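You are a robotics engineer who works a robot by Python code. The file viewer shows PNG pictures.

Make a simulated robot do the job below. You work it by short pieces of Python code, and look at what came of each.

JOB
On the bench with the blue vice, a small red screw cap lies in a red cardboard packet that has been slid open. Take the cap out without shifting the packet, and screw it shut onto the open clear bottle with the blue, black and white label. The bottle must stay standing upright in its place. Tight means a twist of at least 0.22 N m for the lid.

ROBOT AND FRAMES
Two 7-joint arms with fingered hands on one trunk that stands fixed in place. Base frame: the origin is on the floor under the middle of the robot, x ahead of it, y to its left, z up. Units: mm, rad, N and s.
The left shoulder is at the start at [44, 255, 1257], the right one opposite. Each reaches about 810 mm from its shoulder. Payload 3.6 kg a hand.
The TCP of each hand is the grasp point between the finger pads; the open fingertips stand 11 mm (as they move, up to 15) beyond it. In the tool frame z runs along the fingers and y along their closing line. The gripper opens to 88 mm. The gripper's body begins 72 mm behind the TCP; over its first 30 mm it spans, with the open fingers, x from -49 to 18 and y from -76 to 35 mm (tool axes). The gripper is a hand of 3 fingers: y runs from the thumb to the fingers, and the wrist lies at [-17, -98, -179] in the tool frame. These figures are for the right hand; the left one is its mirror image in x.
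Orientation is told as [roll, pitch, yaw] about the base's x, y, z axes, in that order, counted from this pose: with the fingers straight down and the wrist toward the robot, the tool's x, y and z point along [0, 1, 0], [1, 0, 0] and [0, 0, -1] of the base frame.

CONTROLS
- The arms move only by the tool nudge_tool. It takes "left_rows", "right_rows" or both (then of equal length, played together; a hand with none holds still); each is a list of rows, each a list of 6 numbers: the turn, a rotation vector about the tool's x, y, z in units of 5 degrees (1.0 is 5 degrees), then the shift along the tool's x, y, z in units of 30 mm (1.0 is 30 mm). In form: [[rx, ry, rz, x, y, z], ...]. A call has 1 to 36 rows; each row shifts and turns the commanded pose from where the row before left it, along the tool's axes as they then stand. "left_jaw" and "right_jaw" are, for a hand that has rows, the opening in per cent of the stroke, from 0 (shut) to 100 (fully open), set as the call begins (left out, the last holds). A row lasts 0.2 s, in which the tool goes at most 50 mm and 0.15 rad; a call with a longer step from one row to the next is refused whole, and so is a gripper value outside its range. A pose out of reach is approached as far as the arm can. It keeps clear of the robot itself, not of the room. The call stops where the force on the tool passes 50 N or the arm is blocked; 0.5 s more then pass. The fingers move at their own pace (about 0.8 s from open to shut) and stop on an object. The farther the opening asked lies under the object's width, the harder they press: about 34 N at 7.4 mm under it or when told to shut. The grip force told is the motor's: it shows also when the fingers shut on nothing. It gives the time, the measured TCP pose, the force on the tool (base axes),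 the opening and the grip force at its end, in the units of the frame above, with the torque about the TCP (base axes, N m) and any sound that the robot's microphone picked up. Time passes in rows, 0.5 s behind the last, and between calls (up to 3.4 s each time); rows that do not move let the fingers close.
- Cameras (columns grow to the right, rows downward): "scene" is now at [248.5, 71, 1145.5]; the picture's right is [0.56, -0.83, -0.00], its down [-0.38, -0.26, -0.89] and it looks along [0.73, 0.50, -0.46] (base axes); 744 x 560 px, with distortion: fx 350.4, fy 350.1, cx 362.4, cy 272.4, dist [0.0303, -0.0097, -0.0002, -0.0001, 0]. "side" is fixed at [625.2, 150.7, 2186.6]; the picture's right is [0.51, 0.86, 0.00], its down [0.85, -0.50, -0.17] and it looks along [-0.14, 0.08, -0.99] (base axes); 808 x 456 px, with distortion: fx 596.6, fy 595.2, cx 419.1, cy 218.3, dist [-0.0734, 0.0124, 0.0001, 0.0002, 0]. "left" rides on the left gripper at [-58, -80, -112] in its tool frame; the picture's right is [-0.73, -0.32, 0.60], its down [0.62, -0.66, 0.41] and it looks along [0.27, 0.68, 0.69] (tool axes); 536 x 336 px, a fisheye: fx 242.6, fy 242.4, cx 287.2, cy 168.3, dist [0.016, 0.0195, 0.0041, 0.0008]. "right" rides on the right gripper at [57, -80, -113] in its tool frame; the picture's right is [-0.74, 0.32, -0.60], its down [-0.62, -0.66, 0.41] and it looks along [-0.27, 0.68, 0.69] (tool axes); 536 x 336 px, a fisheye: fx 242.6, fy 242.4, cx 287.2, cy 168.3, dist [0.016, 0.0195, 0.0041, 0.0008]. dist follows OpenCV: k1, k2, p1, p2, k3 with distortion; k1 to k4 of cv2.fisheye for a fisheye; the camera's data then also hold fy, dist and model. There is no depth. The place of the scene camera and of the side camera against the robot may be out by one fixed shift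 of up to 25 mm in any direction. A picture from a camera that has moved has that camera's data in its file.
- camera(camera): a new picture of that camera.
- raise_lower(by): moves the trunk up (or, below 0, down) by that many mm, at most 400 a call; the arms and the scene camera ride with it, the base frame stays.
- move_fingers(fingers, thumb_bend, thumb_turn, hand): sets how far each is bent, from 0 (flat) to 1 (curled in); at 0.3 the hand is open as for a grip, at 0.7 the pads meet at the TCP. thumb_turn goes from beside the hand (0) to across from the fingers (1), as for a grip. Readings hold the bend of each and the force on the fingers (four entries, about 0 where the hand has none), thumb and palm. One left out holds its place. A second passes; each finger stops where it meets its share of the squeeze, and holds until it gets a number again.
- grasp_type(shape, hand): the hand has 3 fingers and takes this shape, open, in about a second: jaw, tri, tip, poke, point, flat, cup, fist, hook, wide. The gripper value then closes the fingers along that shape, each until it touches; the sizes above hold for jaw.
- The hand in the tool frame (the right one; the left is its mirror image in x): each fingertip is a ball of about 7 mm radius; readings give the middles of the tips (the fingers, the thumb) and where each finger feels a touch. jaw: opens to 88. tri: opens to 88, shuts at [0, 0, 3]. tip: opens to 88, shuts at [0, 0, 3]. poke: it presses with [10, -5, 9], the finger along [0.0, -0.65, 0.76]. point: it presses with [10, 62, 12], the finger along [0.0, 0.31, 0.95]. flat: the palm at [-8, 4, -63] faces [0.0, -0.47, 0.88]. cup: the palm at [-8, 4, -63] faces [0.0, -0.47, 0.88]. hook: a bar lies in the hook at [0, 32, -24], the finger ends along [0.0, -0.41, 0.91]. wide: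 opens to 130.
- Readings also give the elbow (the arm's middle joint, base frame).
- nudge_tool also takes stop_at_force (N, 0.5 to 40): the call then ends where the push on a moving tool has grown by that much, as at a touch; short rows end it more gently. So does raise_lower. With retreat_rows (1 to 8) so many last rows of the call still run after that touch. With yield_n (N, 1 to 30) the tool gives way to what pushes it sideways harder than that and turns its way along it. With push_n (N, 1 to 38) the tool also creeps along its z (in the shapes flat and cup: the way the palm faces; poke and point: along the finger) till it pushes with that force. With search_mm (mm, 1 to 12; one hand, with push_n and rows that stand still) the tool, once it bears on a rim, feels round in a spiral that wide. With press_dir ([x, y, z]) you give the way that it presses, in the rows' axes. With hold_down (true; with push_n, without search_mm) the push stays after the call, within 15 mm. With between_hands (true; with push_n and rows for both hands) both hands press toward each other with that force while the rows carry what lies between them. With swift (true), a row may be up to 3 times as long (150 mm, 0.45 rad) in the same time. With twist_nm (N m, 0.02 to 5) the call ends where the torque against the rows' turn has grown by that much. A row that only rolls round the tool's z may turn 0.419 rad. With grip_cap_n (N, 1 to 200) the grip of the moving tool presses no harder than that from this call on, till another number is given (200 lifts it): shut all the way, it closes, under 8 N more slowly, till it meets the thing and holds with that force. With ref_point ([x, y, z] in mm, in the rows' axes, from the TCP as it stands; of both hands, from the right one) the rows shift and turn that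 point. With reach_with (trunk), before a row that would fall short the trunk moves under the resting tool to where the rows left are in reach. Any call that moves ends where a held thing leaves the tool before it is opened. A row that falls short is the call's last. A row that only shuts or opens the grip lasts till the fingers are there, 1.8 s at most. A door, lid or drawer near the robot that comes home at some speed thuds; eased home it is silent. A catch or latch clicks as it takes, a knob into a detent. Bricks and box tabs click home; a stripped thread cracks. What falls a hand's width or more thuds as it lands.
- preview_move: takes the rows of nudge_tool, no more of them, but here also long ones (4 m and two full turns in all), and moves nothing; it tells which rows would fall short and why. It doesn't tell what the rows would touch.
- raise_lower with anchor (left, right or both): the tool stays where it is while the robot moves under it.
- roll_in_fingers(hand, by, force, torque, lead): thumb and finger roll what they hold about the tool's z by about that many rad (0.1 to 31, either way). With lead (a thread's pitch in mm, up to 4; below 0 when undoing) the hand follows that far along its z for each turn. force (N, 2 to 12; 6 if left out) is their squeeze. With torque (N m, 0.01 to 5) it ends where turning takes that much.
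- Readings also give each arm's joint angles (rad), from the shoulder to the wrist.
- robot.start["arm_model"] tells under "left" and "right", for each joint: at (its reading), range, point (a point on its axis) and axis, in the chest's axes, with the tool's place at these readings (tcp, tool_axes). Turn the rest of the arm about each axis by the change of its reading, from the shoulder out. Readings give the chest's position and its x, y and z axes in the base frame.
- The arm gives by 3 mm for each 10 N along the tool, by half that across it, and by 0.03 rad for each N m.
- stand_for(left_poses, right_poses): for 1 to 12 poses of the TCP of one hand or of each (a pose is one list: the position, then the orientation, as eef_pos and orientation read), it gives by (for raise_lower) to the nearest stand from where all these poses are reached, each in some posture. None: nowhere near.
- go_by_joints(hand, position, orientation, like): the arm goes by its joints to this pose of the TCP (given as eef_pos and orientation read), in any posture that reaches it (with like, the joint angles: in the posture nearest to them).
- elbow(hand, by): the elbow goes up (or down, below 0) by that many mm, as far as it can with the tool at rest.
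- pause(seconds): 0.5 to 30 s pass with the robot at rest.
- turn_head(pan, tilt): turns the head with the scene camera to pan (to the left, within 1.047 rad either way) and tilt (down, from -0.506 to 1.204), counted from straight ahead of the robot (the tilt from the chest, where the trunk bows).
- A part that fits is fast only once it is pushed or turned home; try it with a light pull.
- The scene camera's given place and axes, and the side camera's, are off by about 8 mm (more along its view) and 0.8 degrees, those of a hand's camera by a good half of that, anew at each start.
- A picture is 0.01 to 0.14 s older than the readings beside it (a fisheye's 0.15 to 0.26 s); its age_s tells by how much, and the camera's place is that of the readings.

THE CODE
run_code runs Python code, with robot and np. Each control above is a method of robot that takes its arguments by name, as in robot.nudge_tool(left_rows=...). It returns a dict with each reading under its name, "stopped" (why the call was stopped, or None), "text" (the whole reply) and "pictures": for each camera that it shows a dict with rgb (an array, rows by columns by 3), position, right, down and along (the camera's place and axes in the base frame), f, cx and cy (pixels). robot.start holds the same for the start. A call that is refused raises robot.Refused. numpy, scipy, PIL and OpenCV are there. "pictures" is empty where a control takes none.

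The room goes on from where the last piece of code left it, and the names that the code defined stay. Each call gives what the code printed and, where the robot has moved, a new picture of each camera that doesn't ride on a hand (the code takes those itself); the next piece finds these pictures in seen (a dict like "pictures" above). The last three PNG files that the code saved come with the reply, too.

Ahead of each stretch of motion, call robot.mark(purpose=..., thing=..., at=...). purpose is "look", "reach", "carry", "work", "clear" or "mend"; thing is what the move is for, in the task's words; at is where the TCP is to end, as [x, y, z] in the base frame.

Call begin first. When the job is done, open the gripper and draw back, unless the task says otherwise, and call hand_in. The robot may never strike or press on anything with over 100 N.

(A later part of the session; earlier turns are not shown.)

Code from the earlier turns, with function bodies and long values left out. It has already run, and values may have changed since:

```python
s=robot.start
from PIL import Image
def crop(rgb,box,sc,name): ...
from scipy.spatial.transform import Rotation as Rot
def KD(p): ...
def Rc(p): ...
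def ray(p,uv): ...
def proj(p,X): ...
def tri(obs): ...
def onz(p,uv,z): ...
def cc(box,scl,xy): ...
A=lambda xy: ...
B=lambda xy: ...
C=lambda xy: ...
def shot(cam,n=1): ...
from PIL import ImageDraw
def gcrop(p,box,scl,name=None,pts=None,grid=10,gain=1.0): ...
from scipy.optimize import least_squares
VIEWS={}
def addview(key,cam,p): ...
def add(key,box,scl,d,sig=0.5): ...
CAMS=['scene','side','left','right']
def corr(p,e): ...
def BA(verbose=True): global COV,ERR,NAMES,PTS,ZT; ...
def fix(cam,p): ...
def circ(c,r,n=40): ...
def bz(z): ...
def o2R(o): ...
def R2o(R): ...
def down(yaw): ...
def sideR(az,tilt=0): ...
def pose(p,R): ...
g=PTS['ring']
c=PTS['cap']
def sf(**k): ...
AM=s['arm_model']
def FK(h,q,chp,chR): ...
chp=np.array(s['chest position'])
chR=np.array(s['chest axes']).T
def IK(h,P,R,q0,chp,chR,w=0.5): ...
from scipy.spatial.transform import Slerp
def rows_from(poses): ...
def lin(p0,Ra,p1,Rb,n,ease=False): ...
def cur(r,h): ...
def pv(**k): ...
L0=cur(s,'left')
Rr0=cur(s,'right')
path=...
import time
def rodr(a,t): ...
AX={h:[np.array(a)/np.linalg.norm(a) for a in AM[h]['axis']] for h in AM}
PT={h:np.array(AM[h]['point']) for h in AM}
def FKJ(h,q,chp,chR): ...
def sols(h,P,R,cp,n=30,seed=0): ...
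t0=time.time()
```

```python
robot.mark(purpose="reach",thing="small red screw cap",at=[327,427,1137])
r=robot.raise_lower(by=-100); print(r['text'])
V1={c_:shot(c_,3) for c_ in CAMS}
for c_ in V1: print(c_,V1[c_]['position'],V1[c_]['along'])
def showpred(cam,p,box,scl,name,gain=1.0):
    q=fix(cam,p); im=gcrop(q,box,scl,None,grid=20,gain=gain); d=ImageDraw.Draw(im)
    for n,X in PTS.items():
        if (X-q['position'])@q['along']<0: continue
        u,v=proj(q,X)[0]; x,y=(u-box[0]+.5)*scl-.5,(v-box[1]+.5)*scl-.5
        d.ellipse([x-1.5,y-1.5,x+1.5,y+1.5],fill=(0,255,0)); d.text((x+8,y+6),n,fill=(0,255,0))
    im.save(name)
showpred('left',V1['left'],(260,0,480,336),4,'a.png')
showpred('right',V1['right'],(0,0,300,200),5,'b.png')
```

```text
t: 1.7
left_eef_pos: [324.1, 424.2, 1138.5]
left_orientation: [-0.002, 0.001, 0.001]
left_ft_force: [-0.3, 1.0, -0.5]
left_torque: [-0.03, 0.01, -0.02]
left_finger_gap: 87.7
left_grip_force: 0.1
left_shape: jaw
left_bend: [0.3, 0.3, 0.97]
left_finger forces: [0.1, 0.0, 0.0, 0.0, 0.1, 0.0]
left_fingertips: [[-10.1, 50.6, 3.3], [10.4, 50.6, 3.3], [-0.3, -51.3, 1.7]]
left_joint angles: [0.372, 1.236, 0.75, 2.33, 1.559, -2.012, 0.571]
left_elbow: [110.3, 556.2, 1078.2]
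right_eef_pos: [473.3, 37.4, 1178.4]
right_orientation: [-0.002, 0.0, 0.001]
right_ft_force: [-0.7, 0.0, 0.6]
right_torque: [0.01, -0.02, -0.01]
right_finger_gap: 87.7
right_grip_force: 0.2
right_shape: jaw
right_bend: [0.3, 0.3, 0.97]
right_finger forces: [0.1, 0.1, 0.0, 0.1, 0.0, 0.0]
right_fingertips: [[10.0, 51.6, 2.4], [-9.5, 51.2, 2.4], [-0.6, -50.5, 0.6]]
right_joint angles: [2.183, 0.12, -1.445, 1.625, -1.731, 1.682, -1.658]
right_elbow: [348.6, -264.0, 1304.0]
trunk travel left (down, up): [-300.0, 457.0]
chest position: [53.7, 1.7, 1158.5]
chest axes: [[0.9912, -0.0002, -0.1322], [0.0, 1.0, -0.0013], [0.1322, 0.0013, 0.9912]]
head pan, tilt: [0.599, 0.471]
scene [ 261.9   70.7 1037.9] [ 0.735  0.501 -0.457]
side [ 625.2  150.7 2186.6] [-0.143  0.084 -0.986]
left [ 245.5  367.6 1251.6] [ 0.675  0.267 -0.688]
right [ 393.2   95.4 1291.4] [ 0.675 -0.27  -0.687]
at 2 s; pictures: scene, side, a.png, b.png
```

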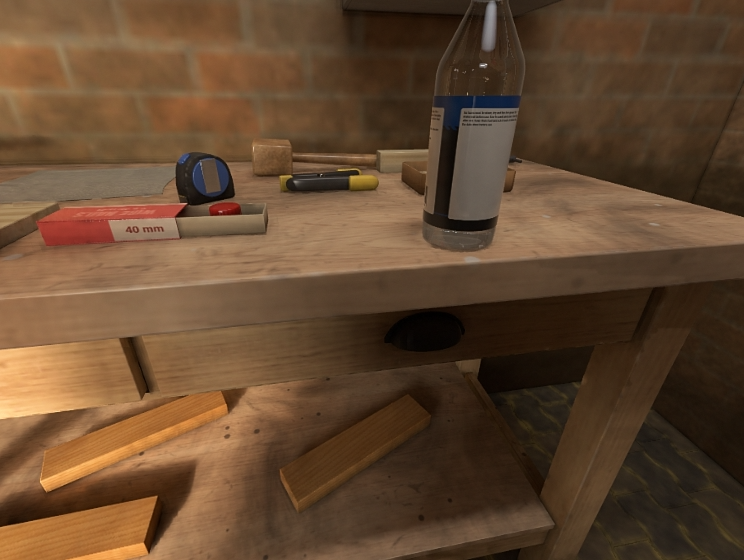

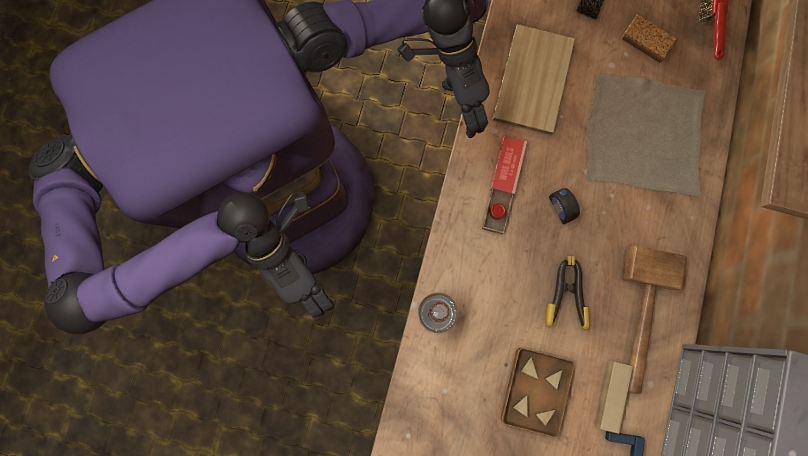

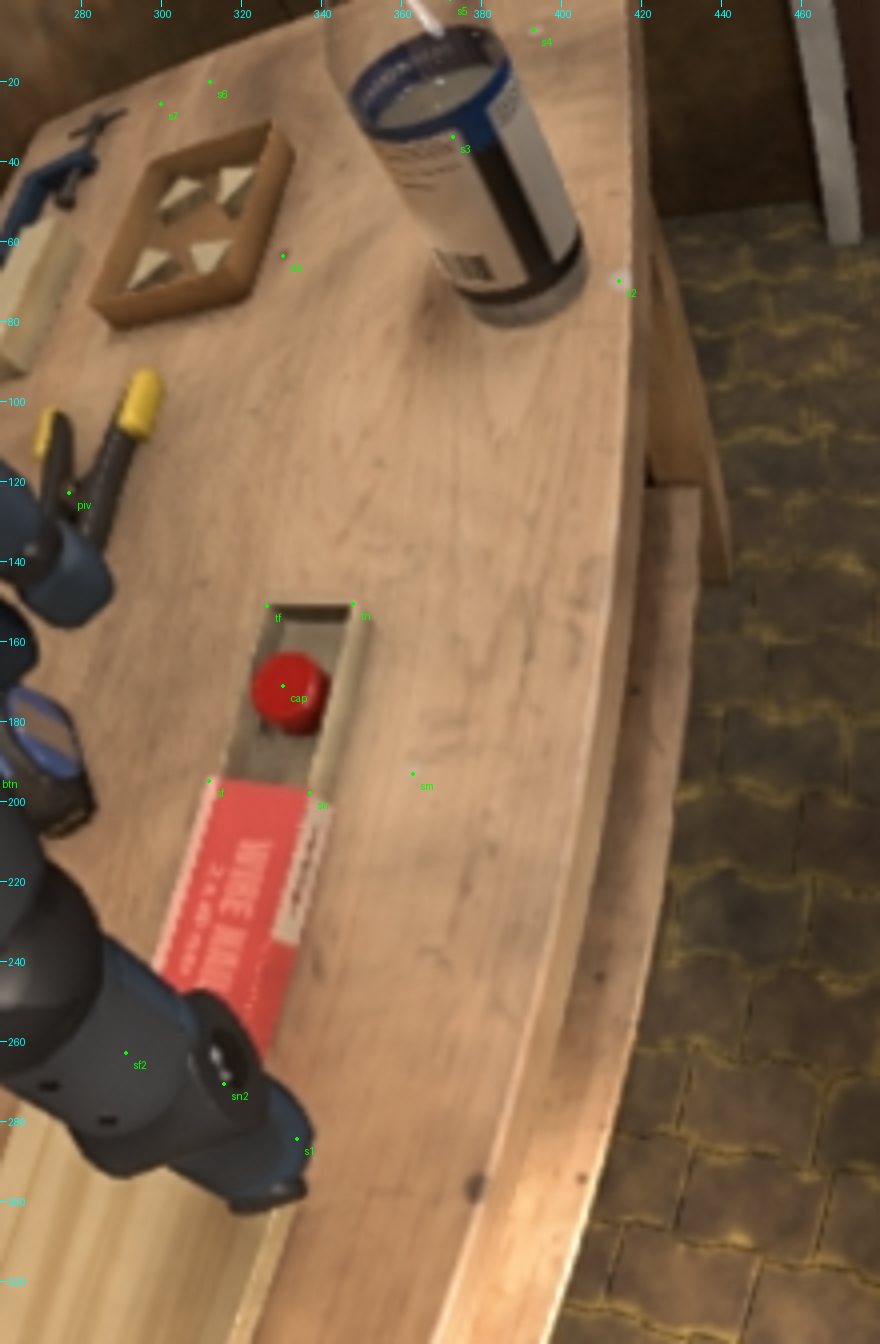

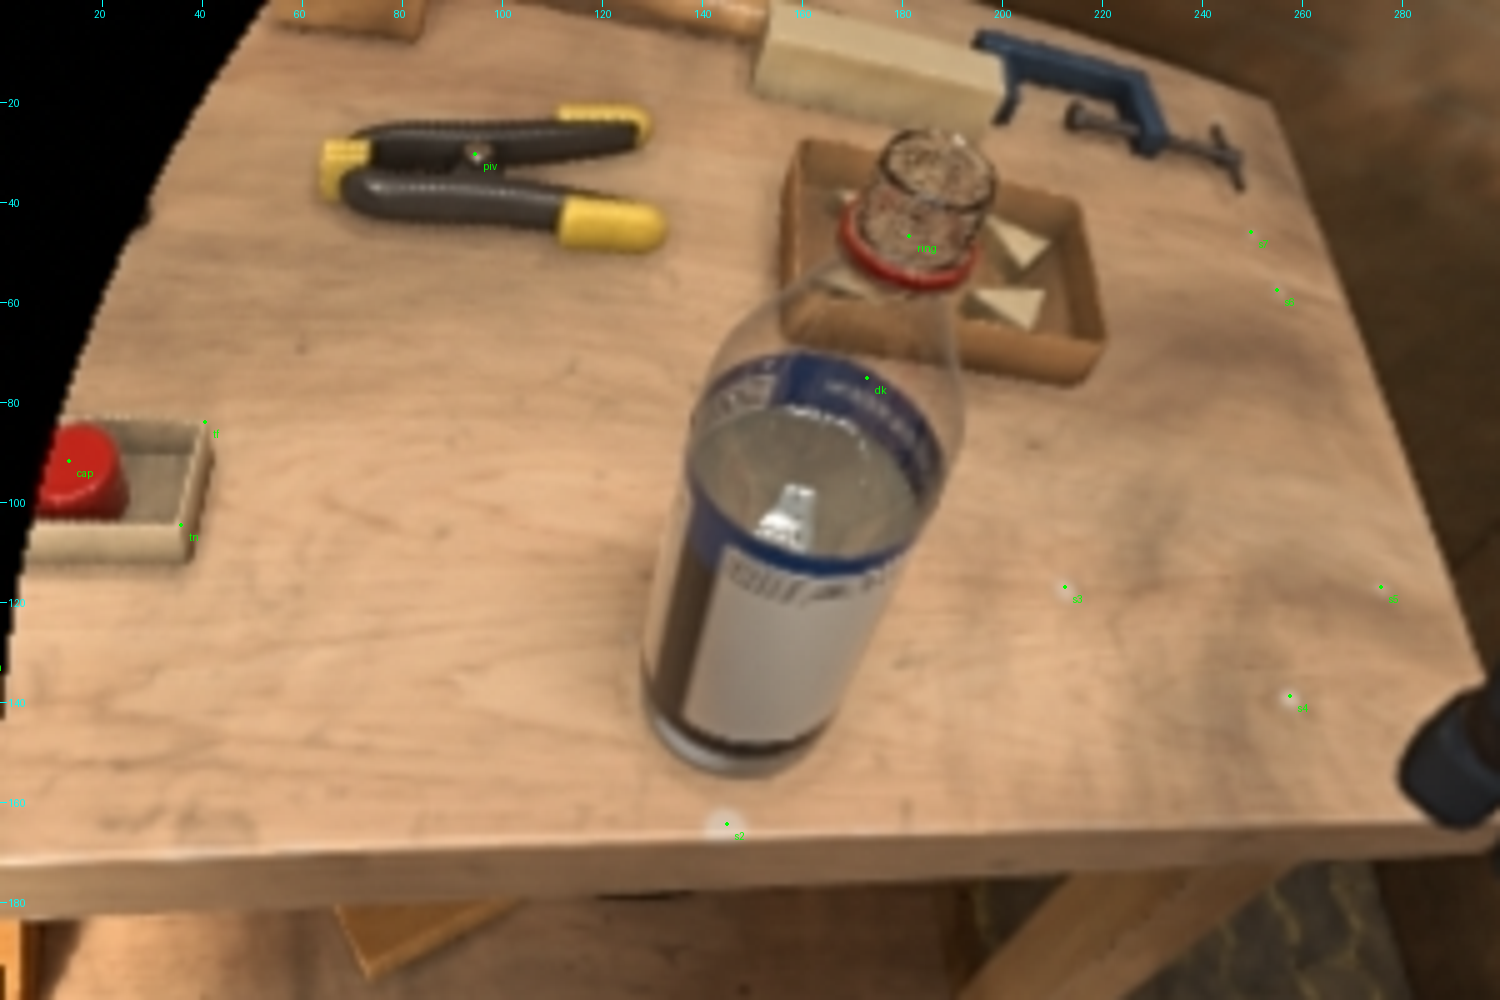

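```python
chp=np.array(r['chest position']); chR=np.array(r['chest axes']).T
L1=cur(r,'left'); Rr1=cur(r,'right')
pre=[c[0],c[1],962]
path=lin(*L1,pre,down(-45.3),8)+lin(pre,down(-45.3),[c[0],c[1],910],down(-45.3),2)[1:]+lin([c[0],c[1],910],down(-45.3),[c[0],c[1],1000],down(-45.3),2)[1:]
for y0 in [45,30,15]:
    p2=path+lin([c[0],c[1],1000],down(-45.3),[g[0]-30,g[1]+70,1175],down(y0-20),6)[1:]+lin([g[0]-30,g[1]+70,1175],down(y0-20),[g[0],g[1],1130],down(y0),3)[1:]
    n=len(p2)-1
    p2+=lin([g[0],g[1],1130],down(y0),[g[0],g[1],1130],down(y0-150),15)[1:]
    print(y0,n,pv(left_rows=rows_from(p2)))
for az,t in [(65,15),(65,25),(75,10),(75,15),(75,20),(75,25),(85,10),(85,15),(85,20)]:
    R=sideR(az,t); P=np.array([g[0],g[1],1010]); bk=np.array([np.cos(np.radians(az)),np.sin(np.radians(az)),0])
    p2=lin(*Rr1,P-70*bk,R,16)+lin(P-70*bk,R,P,R,4)[1:]
    print(az,t,pv(right_rows=rows_from(p2)).split('\n')[0])
    for m,q,el in sols('right',P,R,chp,n=10)[:3]: print('     ',round(m,2),q.round(2),el.round(0))
```

```text
45 21 left hand would fall short: row 36 (row 36: the arm is stretched; short by 1.0 mm and 0.087 rad; no clear posture reaches the last pose from here; it does with the tool turned by [0.262, -0.454, 0.0] rad about the base axes; with reach_with the robot looks for a place from which the rows are in reach)
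left fingertips at the last pose, as now bent (base frame): [[596.0, 157.0, 1128.0], [616.0, 151.0, 1128.0], [633.0, 252.0, 1130.0]]
30 21 left hand would fall short: row 35, 36 (row 35: the arm is stretched; short by 1.0 mm and 0.175 rad; no clear posture reaches the last pose from here; it does with the tool turned by [0.14, -0.506, 0.0] rad about the base axes; with reach_with the robot looks for a place from which the rows are in reach)
left fingertips at the last pose, as now bent (base frame): [[585.0, 164.0, 1128.0], [602.0, 154.0, 1128.0], [645.0, 247.0, 1130.0]]
15 21 left hand would fall short: row 33, 34, 35, 36 (row 33: the arm is stretched; short by 1.0 mm and 0.087 rad; no clear posture reaches the last pose from here; it does with the tool turned by [0.0, -0.524, 0.0] rad about the base axes; with reach_with the robot looks for a place from which the rows are in reach)
left fingertips at the last pose, as now bent (base frame): [[576.0, 174.0, 1128.0], [590.0, 160.0, 1128.0], [655.0, 239.0, 1130.0]]
65 15 right hand would fall short: row 15 (row 15: joint 3, 5 at its end (1 is at the shoulder); short by 7.0 mm and 0.052 rad; another posture of the arm reaches the last pose; with reach_with the robot looks for a place from which the rows are in reach)
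      0.22 [ 1.11 -0.18 -1.15  1.21 -0.24 -0.82  2.47] [ 327. -171.  998.]
      0.04 [ 0.95 -0.27 -0.92  1.21  2.82  0.77 -0.93] [ 298. -148.  970.]
65 25 every row is in reach
      0.23 [ 1.27 -0.17 -1.27  1.21  0.03 -0.96  2.38] [ 349. -174. 1038.]
      0.11 [ 1.8  -0.21 -2.02  1.21 -2.75  0.84 -0.04] [ 369. -163. 1175.]
75 10 right hand would fall short: row 14, 15, 16, 17, 18, 19 (row 14: joint 5 at its end (1 is at the shoulder); short by 15.0 mm and 0.087 rad; another posture of the arm reaches the last pose; with reach_with the robot looks for a place from which the rows are in reach)
      0.27 [ 1.07 -0.14 -1.09  1.19 -0.15 -0.54  2.37] [ 326. -187.  988.]
75 15 right hand would fall short: row 15, 16, 18 (row 15: joint 5 at its end (1 is at the shoulder); short by 15.0 mm and 0.087 rad; another posture of the arm reaches the last pose; with reach_with the robot looks for a place from which the rows are in reach)
      0.29 [ 1.15 -0.11 -1.17  1.21 -0.03 -0.63  2.34] [ 338. -193. 1007.]
75 20 right hand would fall short: row 15, 16 (row 15: joint 5 at its end (1 is at the shoulder); short by 6.0 mm and 0.035 rad; another posture of the arm reaches the last pose; with reach_with the robot looks for a place from which the rows are in reach)
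      0.3 [ 1.23 -0.1  -1.24  1.21  0.09 -0.7   2.3 ] [ 349. -196. 1027.]
75 25 right hand would fall short: row 16 (row 16: joint 5 at its end (1 is at the shoulder); short by 5.0 mm and 0.035 rad; another posture of the arm reaches the last pose; with reach_with the robot looks for a place from which the rows are in reach)
      0.3 [ 1.32 -0.1  -1.31  1.21  0.2  -0.76  2.27] [ 358. -196. 1048.]
      0.02 [ 1.66 -0.1  -1.81  1.21 -2.84  0.67 -0.33] [ 378. -196. 1136.]
85 10 every row is in reach
      0.33 [ 1.18 -0.07 -1.19  1.13  0.17 -0.33  2.22] [ 344. -206. 1012.]
      0.15 [ 1.64 -0.08 -1.97  1.13  2.71  0.42  0.54] [ 378. -204. 1128.]
      0.15 [ 0.97 -0.21 -0.8   1.13 -2.72  0.42 -1.63] [ 308. -170.  971.]
85 15 every row is in reach
      0.35 [ 1.26 -0.05 -1.28  1.14  0.26 -0.41  2.21] [ 354. -210. 1032.]
      0.1 [ 1.07 -0.15 -0.95  1.14 -2.76  0.48 -1.44] [ 327. -186.  991.]
      0.03 [ 1.79 -0.13 -2.15  1.14  2.83  0.42  0.62] [ 377. -190. 1167.]
85 20 every row is in reach
      0.36 [ 1.34 -0.04 -1.36  1.15  0.36 -0.47  2.19] [ 363. -212. 1053.]
      0.12 [ 1.23 -0.08 -1.18  1.15 -2.75  0.52 -1.2 ] [ 351. -203. 1027.]
at 2 s; pictures: scene, side
```

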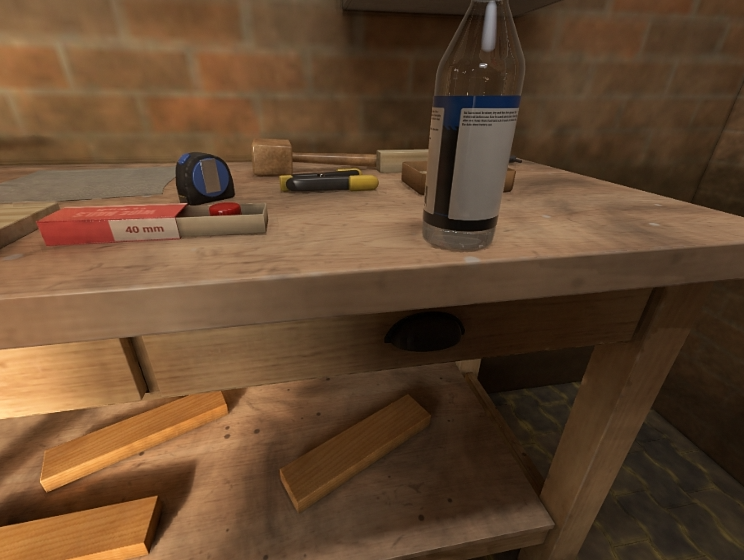

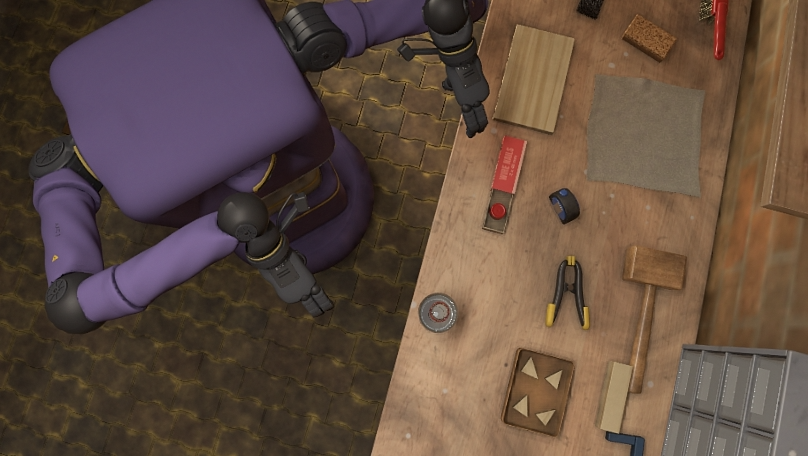

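```python
def prof(n,ramp=0.25):
    t=(np.arange(n)+.5)/n; v=np.minimum(1,np.minimum(t,1-t)/ramp); return np.r_[0,np.cumsum(v)/v.sum()]
def bez(ctrl,Ra,Rb,n,rot_end=1.0,rot_start=0.0,ramp=.25):
    ctrl=[np.array(x,float) for x in ctrl]; sl=Slerp([0,1],Rot.from_matrix([Ra,Rb]))
    def B_(u):
        p=ctrl
        while len(p)>1: p=[a+(b-a)*u for a,b in zip(p[:-1],p[1:])]
        return p[0]
    us=np.linspace(0,1,200); P=np.array([B_(u) for u in us]); L=np.r_[0,np.cumsum(np.linalg.norm(np.diff(P,axis=0),axis=1))]
    out=[]
    for f in prof(n,ramp):
        u=np.interp(f*L[-1],L,us) if L[-1]>1e-6 else f
        out.append((B_(u),sl(float(np.clip((f-rot_start)/(rot_end-rot_start),0,1))).as_matrix()))
    return out
def chk(rows):
    a=np.array(rows); return 'max rot %.3f max step %.1f n %d'%(np.linalg.norm(a[:,:3],axis=1).max()*np.radians(5),np.linalg.norm(a[:,3:],axis=1).max()*30,len(a))
AZ=87; RG=sideR(AZ,15); bk=np.array([np.cos(np.radians(AZ)),np.sin(np.radians(AZ)),0]); PG=np.array([g[0],g[1],1010.])
preR=PG-72*bk
pathR=bez([Rr1[0],[560,40,1110],preR-55*bk+[0,0,15],preR],Rr1[1],RG,22,rot_end=.95)
YAW=-45.3
preL=np.array([c[0],c[1],958.])
pathL=bez([L1[0],[450,430,1120],preL+[0,0,80],preL],L1[1],down(YAW),22,rot_end=.85)
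rl,rr=rows_from(pathL),rows_from(pathR); print(chk(rl),chk(rr))
hand=np.array([[x,y,z] for x in(-17,17) for y in(-60,61) for z in(11,-30)]+[[x,y,-72] for x in(-49,18) for y in(-76,35)]+[[57,-80,-113]])
print([round(np.linalg.norm((p+hand@R.T)[:,:2]-g[:2],axis=1).min()-37) for p,R in pathR])
print(pv(left_rows=rl,right_rows=rr))
print(pv(right_rows=rows_from(pathR+lin(preR,RG,PG,RG,6)[1:])))
```

```text
max rot 0.056 max step 16.7 n 22 max rot 0.083 max step 15.4 n 22
[135, 134, 133, 129, 125, 120, 115, 109, 105, 100, 96, 92, 88, 84, 80, 75, 70, 65, 59, 54, 50, 47, 46]
every row is in reach
left fingertips at the last pose, as now bent (base frame): [[527.0, 387.0, 956.0], [541.0, 401.0, 956.0], [463.0, 467.0, 958.0]]
right fingertips at the last pose, as now bent (base frame): [[665.0, 134.0, 1019.0], [665.0, 129.0, 999.0], [563.0, 135.0, 1010.0]]
every row is in reach
right fingertips at the last pose, as now bent (base frame): [[669.0, 206.0, 1019.0], [669.0, 201.0, 1000.0], [567.0, 207.0, 1010.0]]
at 2 s; pictures: scene, side
```

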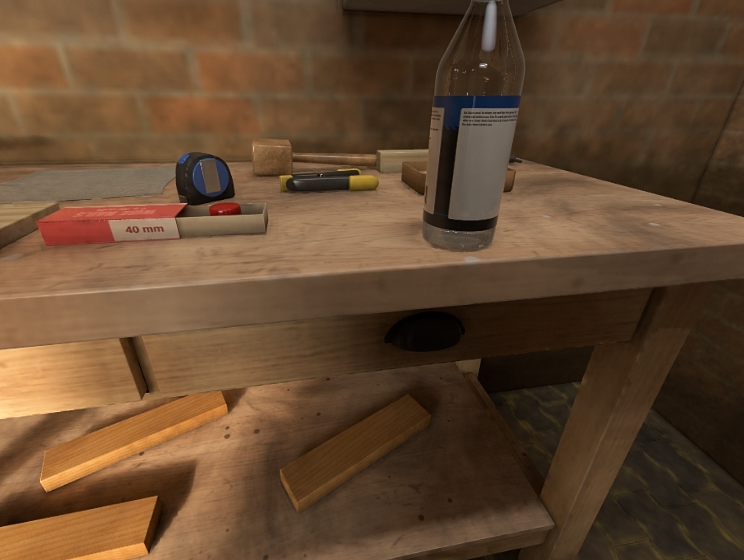

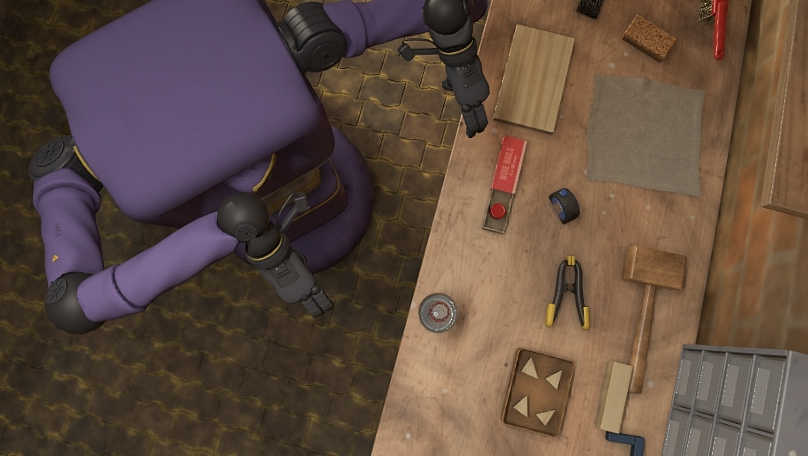

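```python
def brief(r,hs=('left','right')):
    print('t',r['t'],'stopped',r['stopped'])
    for h in hs:
        print(h,r[h+'_eef_pos'],r[h+'_orientation'],'F',r[h+'_ft_force'],'T',r[h+'_torque'],'gap',r[h+'_finger_gap'],'grip',r[h+'_grip_force'])
        print('   tips',r[h+'_fingertips'],'ff',r[h+'_finger forces'],'q',r[h+'_joint angles'])
    known=[l for l in r['text'].split('\n') if not any(l.startswith(k) for k in('t:','left_','right_','chest','head','trunk'))]
    ex=[l for l in r['text'].split('\n') if 'touch' in l and l not in known]
    print('\n'.join(known+ex))
robot.mark(purpose="reach",thing="small red screw cap (left hand) and the clear bottle (right hand)",at=[float(v) for v in preL])
r=robot.nudge_tool(left_rows=rl,right_rows=rr,left_jaw=48,right_jaw=100); brief(r); print(r['chest position'])
V2={c_:shot(c_,3) for c_ in CAMS}
showpred('left',V2['left'],(180,0,500,336),4,'a.png')
showpred('right',V2['right'],(0,0,536,336),2.6,'b.png')
showpred('scene',V2['scene'],(100,80,360,260),5,'c.png')
```

```text
t 7.2 stopped None
left [498.7, 431.1, 957.5] [0.001, -0.001, -0.789] F [0.7, -0.3, 1.1] T [-0.02, 0.02, -0.04] gap 40.8 grip 0.0
   tips [[-9.9, 27.7, 3.9], [9.9, 27.9, 3.9], [0.5, -27.9, 2.4]] ff [0.0, 0.0, 0.0, 0.0, 0.0, 0.1] q [-0.609, 1.881, 0.473, 1.66, 2.262, -0.752, -0.822]
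right [613.1, 131.6, 1011.6] [1.31, 0.001, -0.053] F [0.8, 0.4, 0.3] T [-0.03, 0.0, 0.0] gap 87.7 grip 0.0
   tips [[10.0, 51.6, 2.4], [-9.5, 51.2, 2.4], [-0.6, -50.5, 0.6]] ff [0.1, 0.1, 0.0, 0.0, 0.1, 0.1] q [1.208, 0.185, -1.227, 1.4, -2.705, 0.414, -1.112]
left joints allow a turn about the tool's z of: [2.443, -0.524]
right joints allow a turn about the tool's z of: [1.92, -1.396]
[53.8, 0.2, 1159.0]
at 7 s; pictures: scene, side, a.png, b.png, c.png
```

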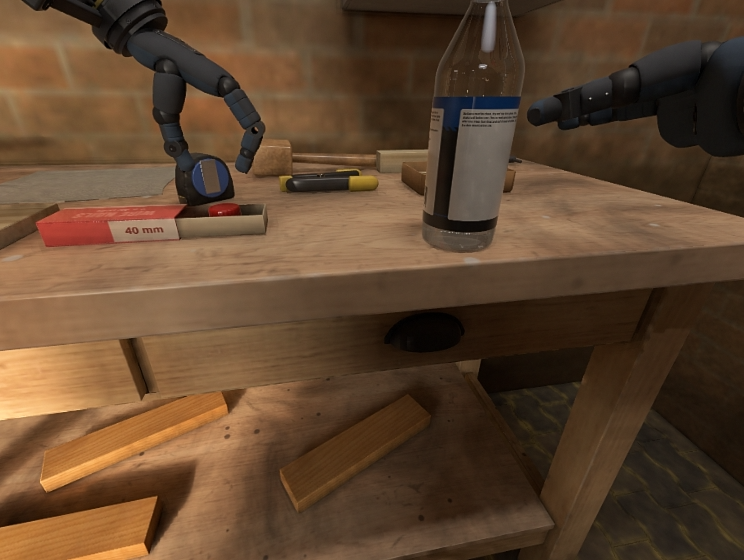

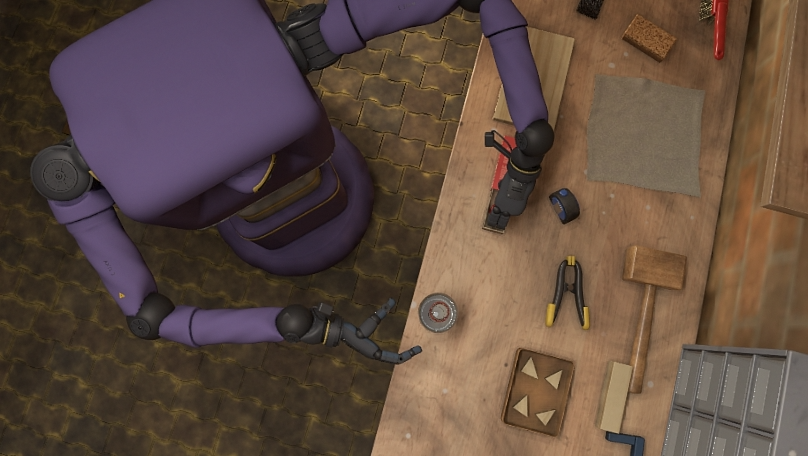

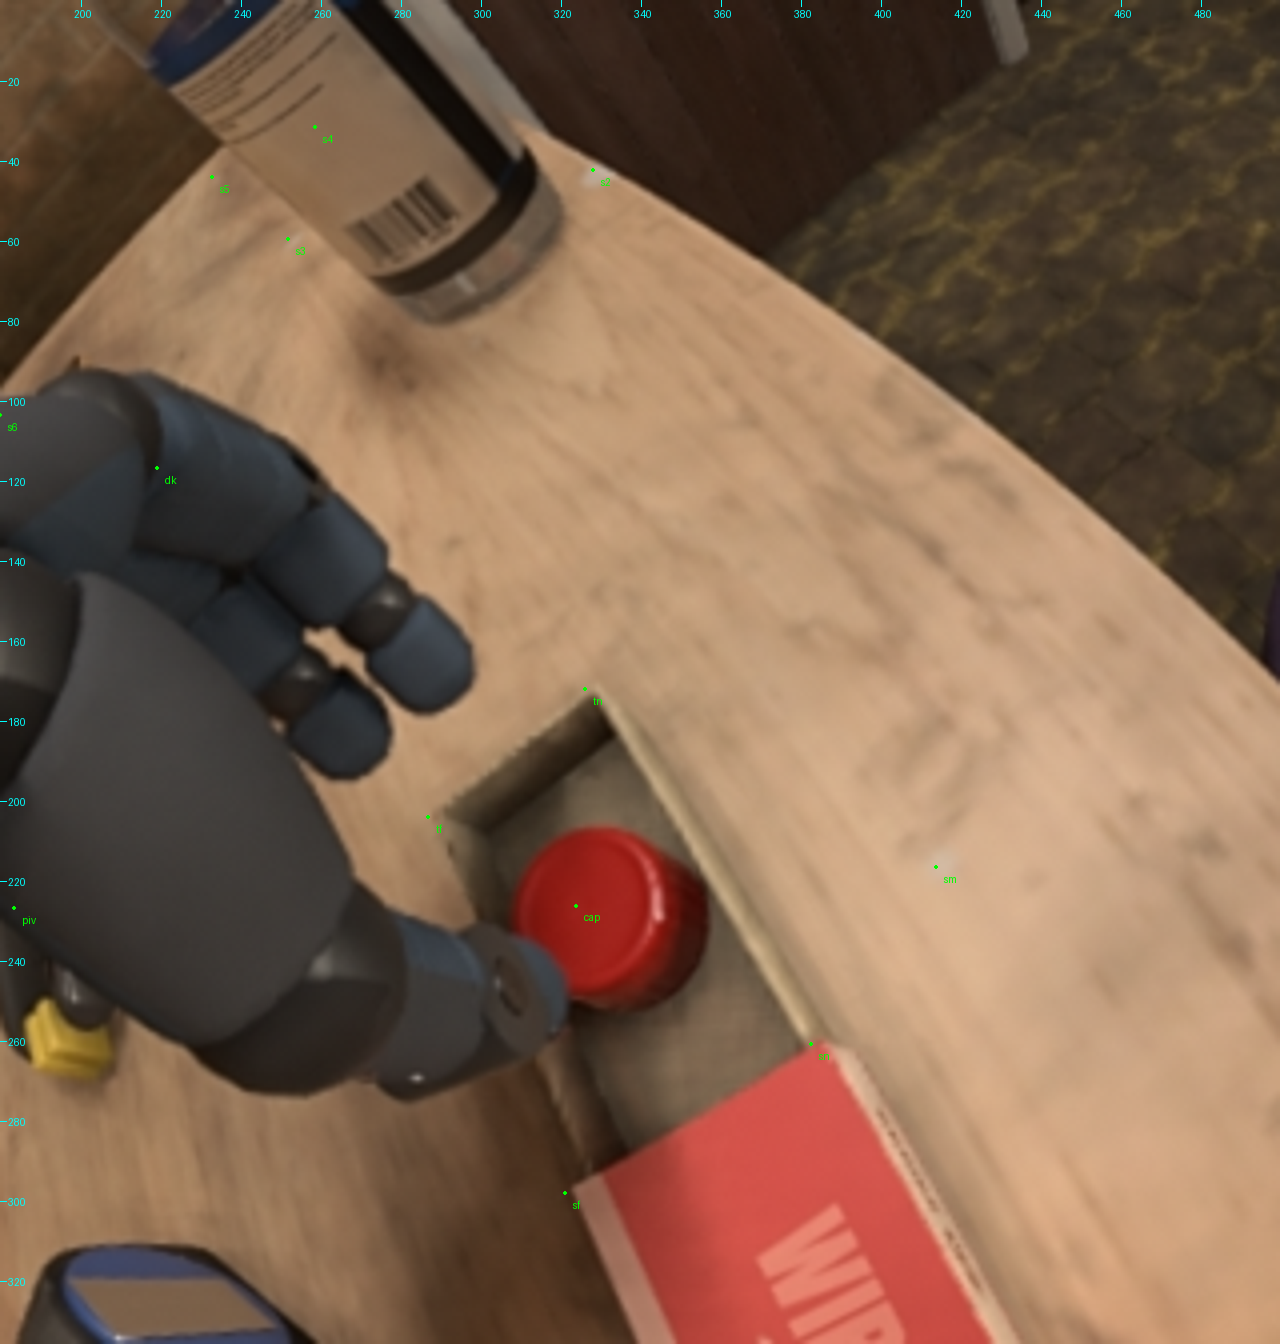

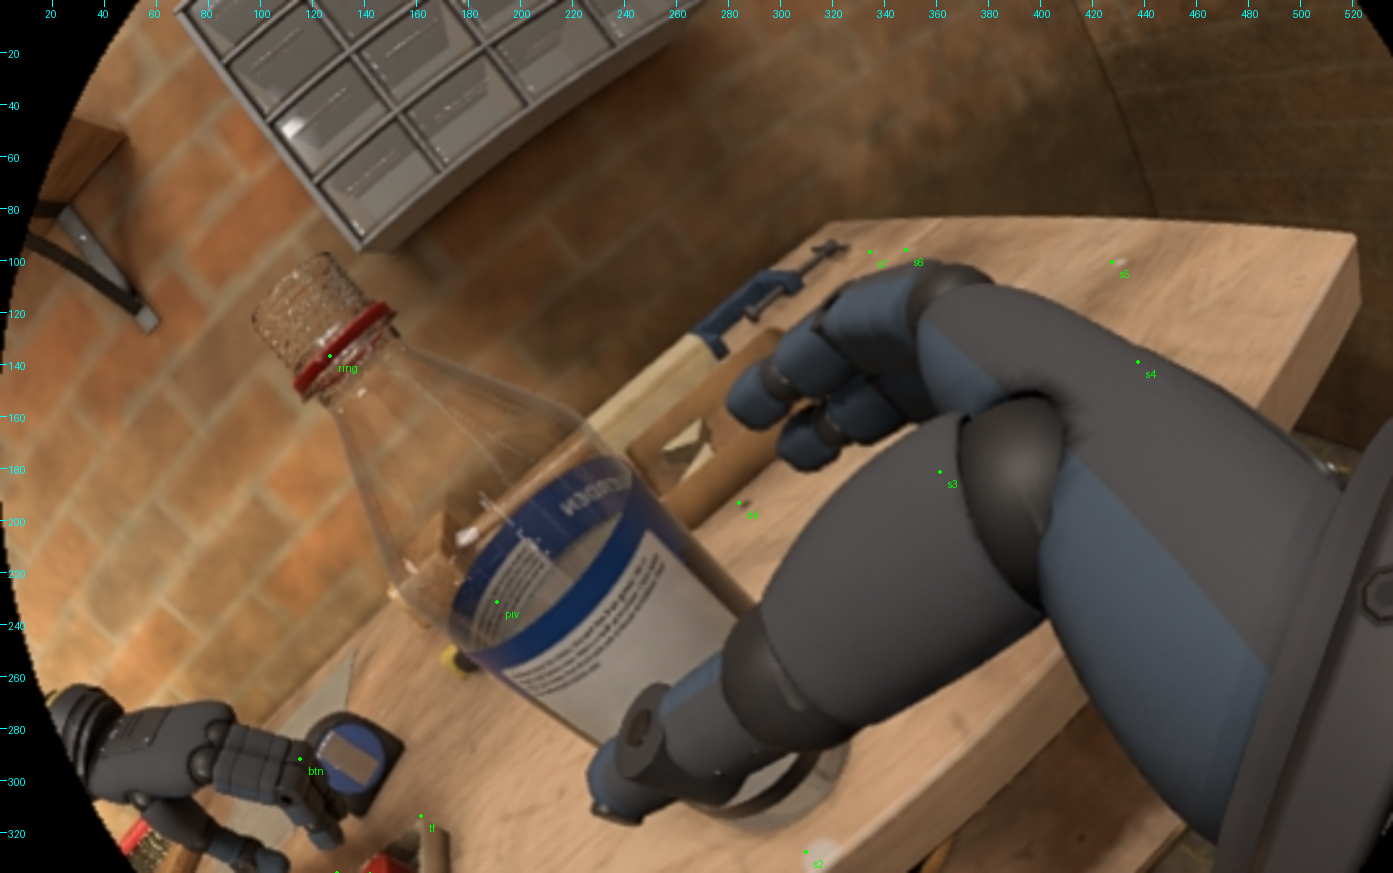

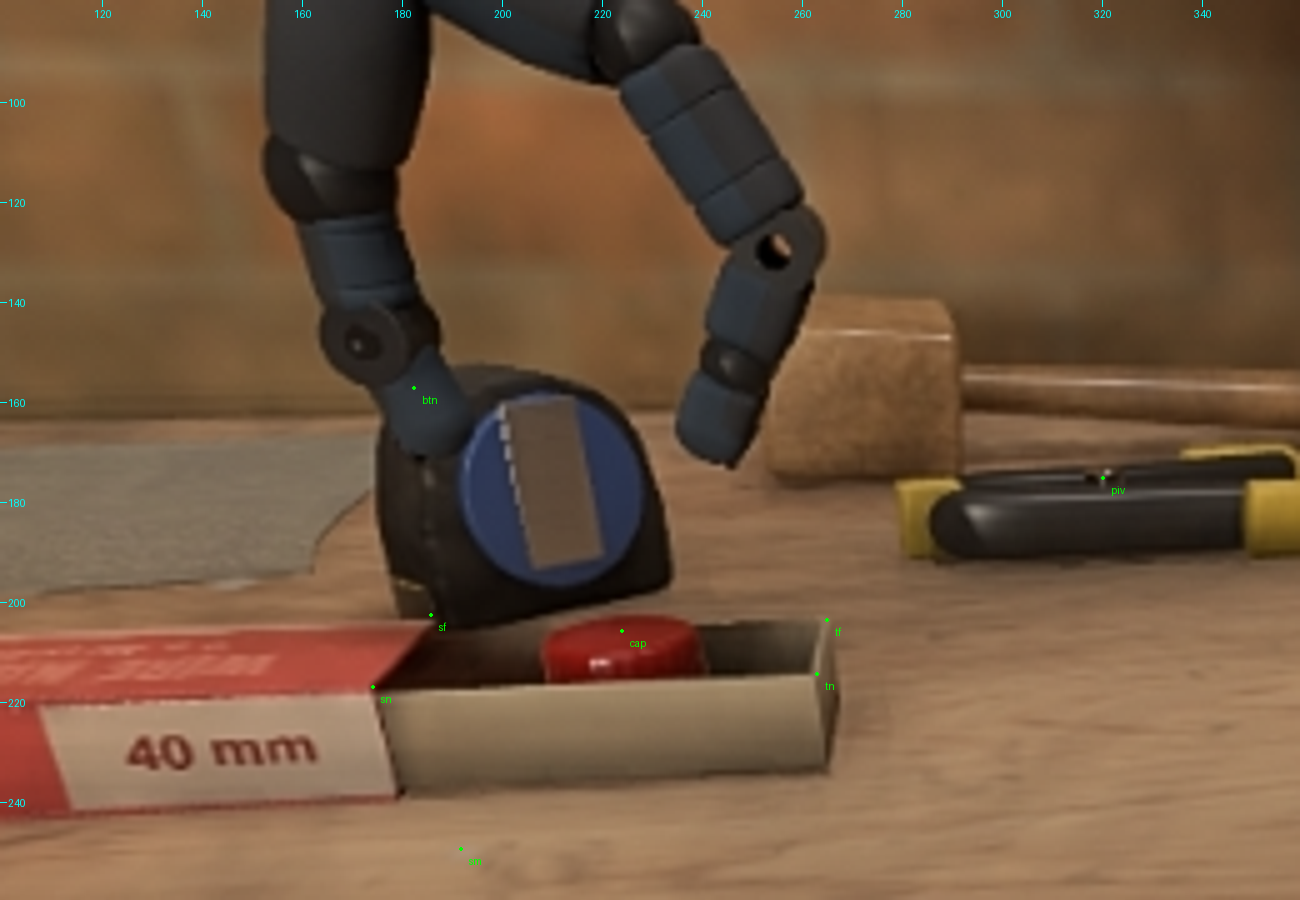

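```python
r2=r
for c_ in ['scene','left','right']: addview(c_+'1',c_,V1[c_]); addview(c_+'2',c_,V2[c_])
add('left1',(260,0),4,dict(cap=(284,686),tf=(266,604),tn=(354,603),sf=(209,775),sn=(309,790),s2=(620,280),dk=(285,256),s4=(535,30)))
add('right1',(0,0),5,dict(piv=(477,152),ring=(910,237),s3=(1065,589),s4=(1289,698),s5=(1381,589),s2=(725,826),tn=(183,523),tf=(204,420)))
add('left2',(180,0),4,dict(cap=(590,909),tn=(596,686),tf=(442,811),sn=(820,1041),sf=(572,1188),s2=(596,177),sm=(941,861)),sig=.7)
add('right2',(0,0),2.6,dict(ring=(343,346.5),s5=(1120,262),dk=(744,503),s2=(822,856)),sig=.7)
add('scene2',(100,80),5,dict(cap=(622,629),tf=(826,620),tn=(818,673),sn=(375,690),sf=(431,621),piv=(1105,476)))
del VIEWS['scene1']
def tipsW(r,h):
    P,R=cur(r,h); return P+np.array(r[h+'_fingertips'])@R.T
def ball(q,X,rad=7,n=24):
    d=X-q['position']; D=np.linalg.norm(d); d=d/D; a=np.cross(d,[0.3,0.2,1]);a/=np.linalg.norm(a);b=np.cross(d,a); t=np.linspace(0,2*np.pi,n,endpoint=False)
    return proj(q,np.r_[[X],X+rad*(np.outer(np.cos(t),a)+np.outer(np.sin(t),b))])
BA()
q=fix('left',V2['left']); gcrop(q,(240,135,370,285),8,'a.png',pts=np.vstack([ball(q,X) for X in tipsW(r2,'left')]+[proj(q,circ(PTS['cap']-[0,0,1.5],16.5))]),gain=1.3)
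q=fix('right',V2['right']); gcrop(q,(210,120,350,330),6,'b.png',pts=np.vstack([ball(q,X) for X in tipsW(r2,'right')]),gain=1.3)
q=fix('scene',V2['scene']); im1=gcrop(q,(150,130,280,190),8,None,pts=np.vstack([ball(q,X) for X in tipsW(r2,'left')]),gain=1.5)
im2=gcrop(q,(500,75,630,145),8,None,pts=np.vstack([ball(q,X) for X in tipsW(r2,'right')]),gain=1.8)
im=Image.new('RGB',(1040,1040)); im.paste(im1,(0,0)); im.paste(im2,(0,480)); im.save('c.png')
```

```text
cost 55.209840573313414 n 230 zt 882.154959135618 0.990962134764444
scene [-2.083  1.874  6.602] [-0.744  0.059  0.384]
side [-0.78   0.31  -1.249] [-0.835 -0.054 -0.002]
left [-0.036  3.011 -0.272] [ 0.715 -0.127 -0.026]
right [1.561 3.438 4.372] [ 0.256 -0.593 -0.095]
sh [ -0.581   8.453 -13.684] []
btn [536.9 564.8 944.6] [1.3 1.5 1.4]
cap [496.8 431.8 909.5] [1.  1.  1.1]
dk [786.6 277.3 882.2] [1.6 1.1 1. ]
piv [716.6 478.2 904.4] [1.4 1.3 1.3]
ring [ 619.7  202.8 1102. ] [1.2 0.7 0.7]
s1 [331.3 527.3 882.1] [1.2 1.4 1. ]
s2 [577.1 171.5 882.1] [1.1 0.8 1. ]
s3 [767.3 138.6 882.1] [1.6 1.  1. ]
s4 [806.6  25.7 882.2] [1.8 1.1 1. ]
s5 [916.7  17.9 882.2] [2.3 1.2 1. ]
s6 [1079.9  183.2  882.2] [3.1 1.6 1. ]
s7 [1114.4  226.   882.1] [3.2 1.7 1. ]
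sf [483.3 483.3 907.5] [1.  1.1 1.1]
sf2 [394.7 571.1 907.9] [1.3 1.8 1.4]
sm [437.7 408.7 882.2] [1. 1. 1.]
sn [447.5 446.6 906.1] [1. 1. 1.]
sn2 [360.1 534.7 907.1] [1.2 1.8 1.4]
tf [543.5 417.7 904.5] [1. 1. 1.]
tn [511.9 385.1 904.6] [1.  0.9 1. ]
  big left0 piv [-0.516 -2.074]
  big left1 sf [0.176 1.316]
at 7 s; pictures: a.png, b.png, c.png
```

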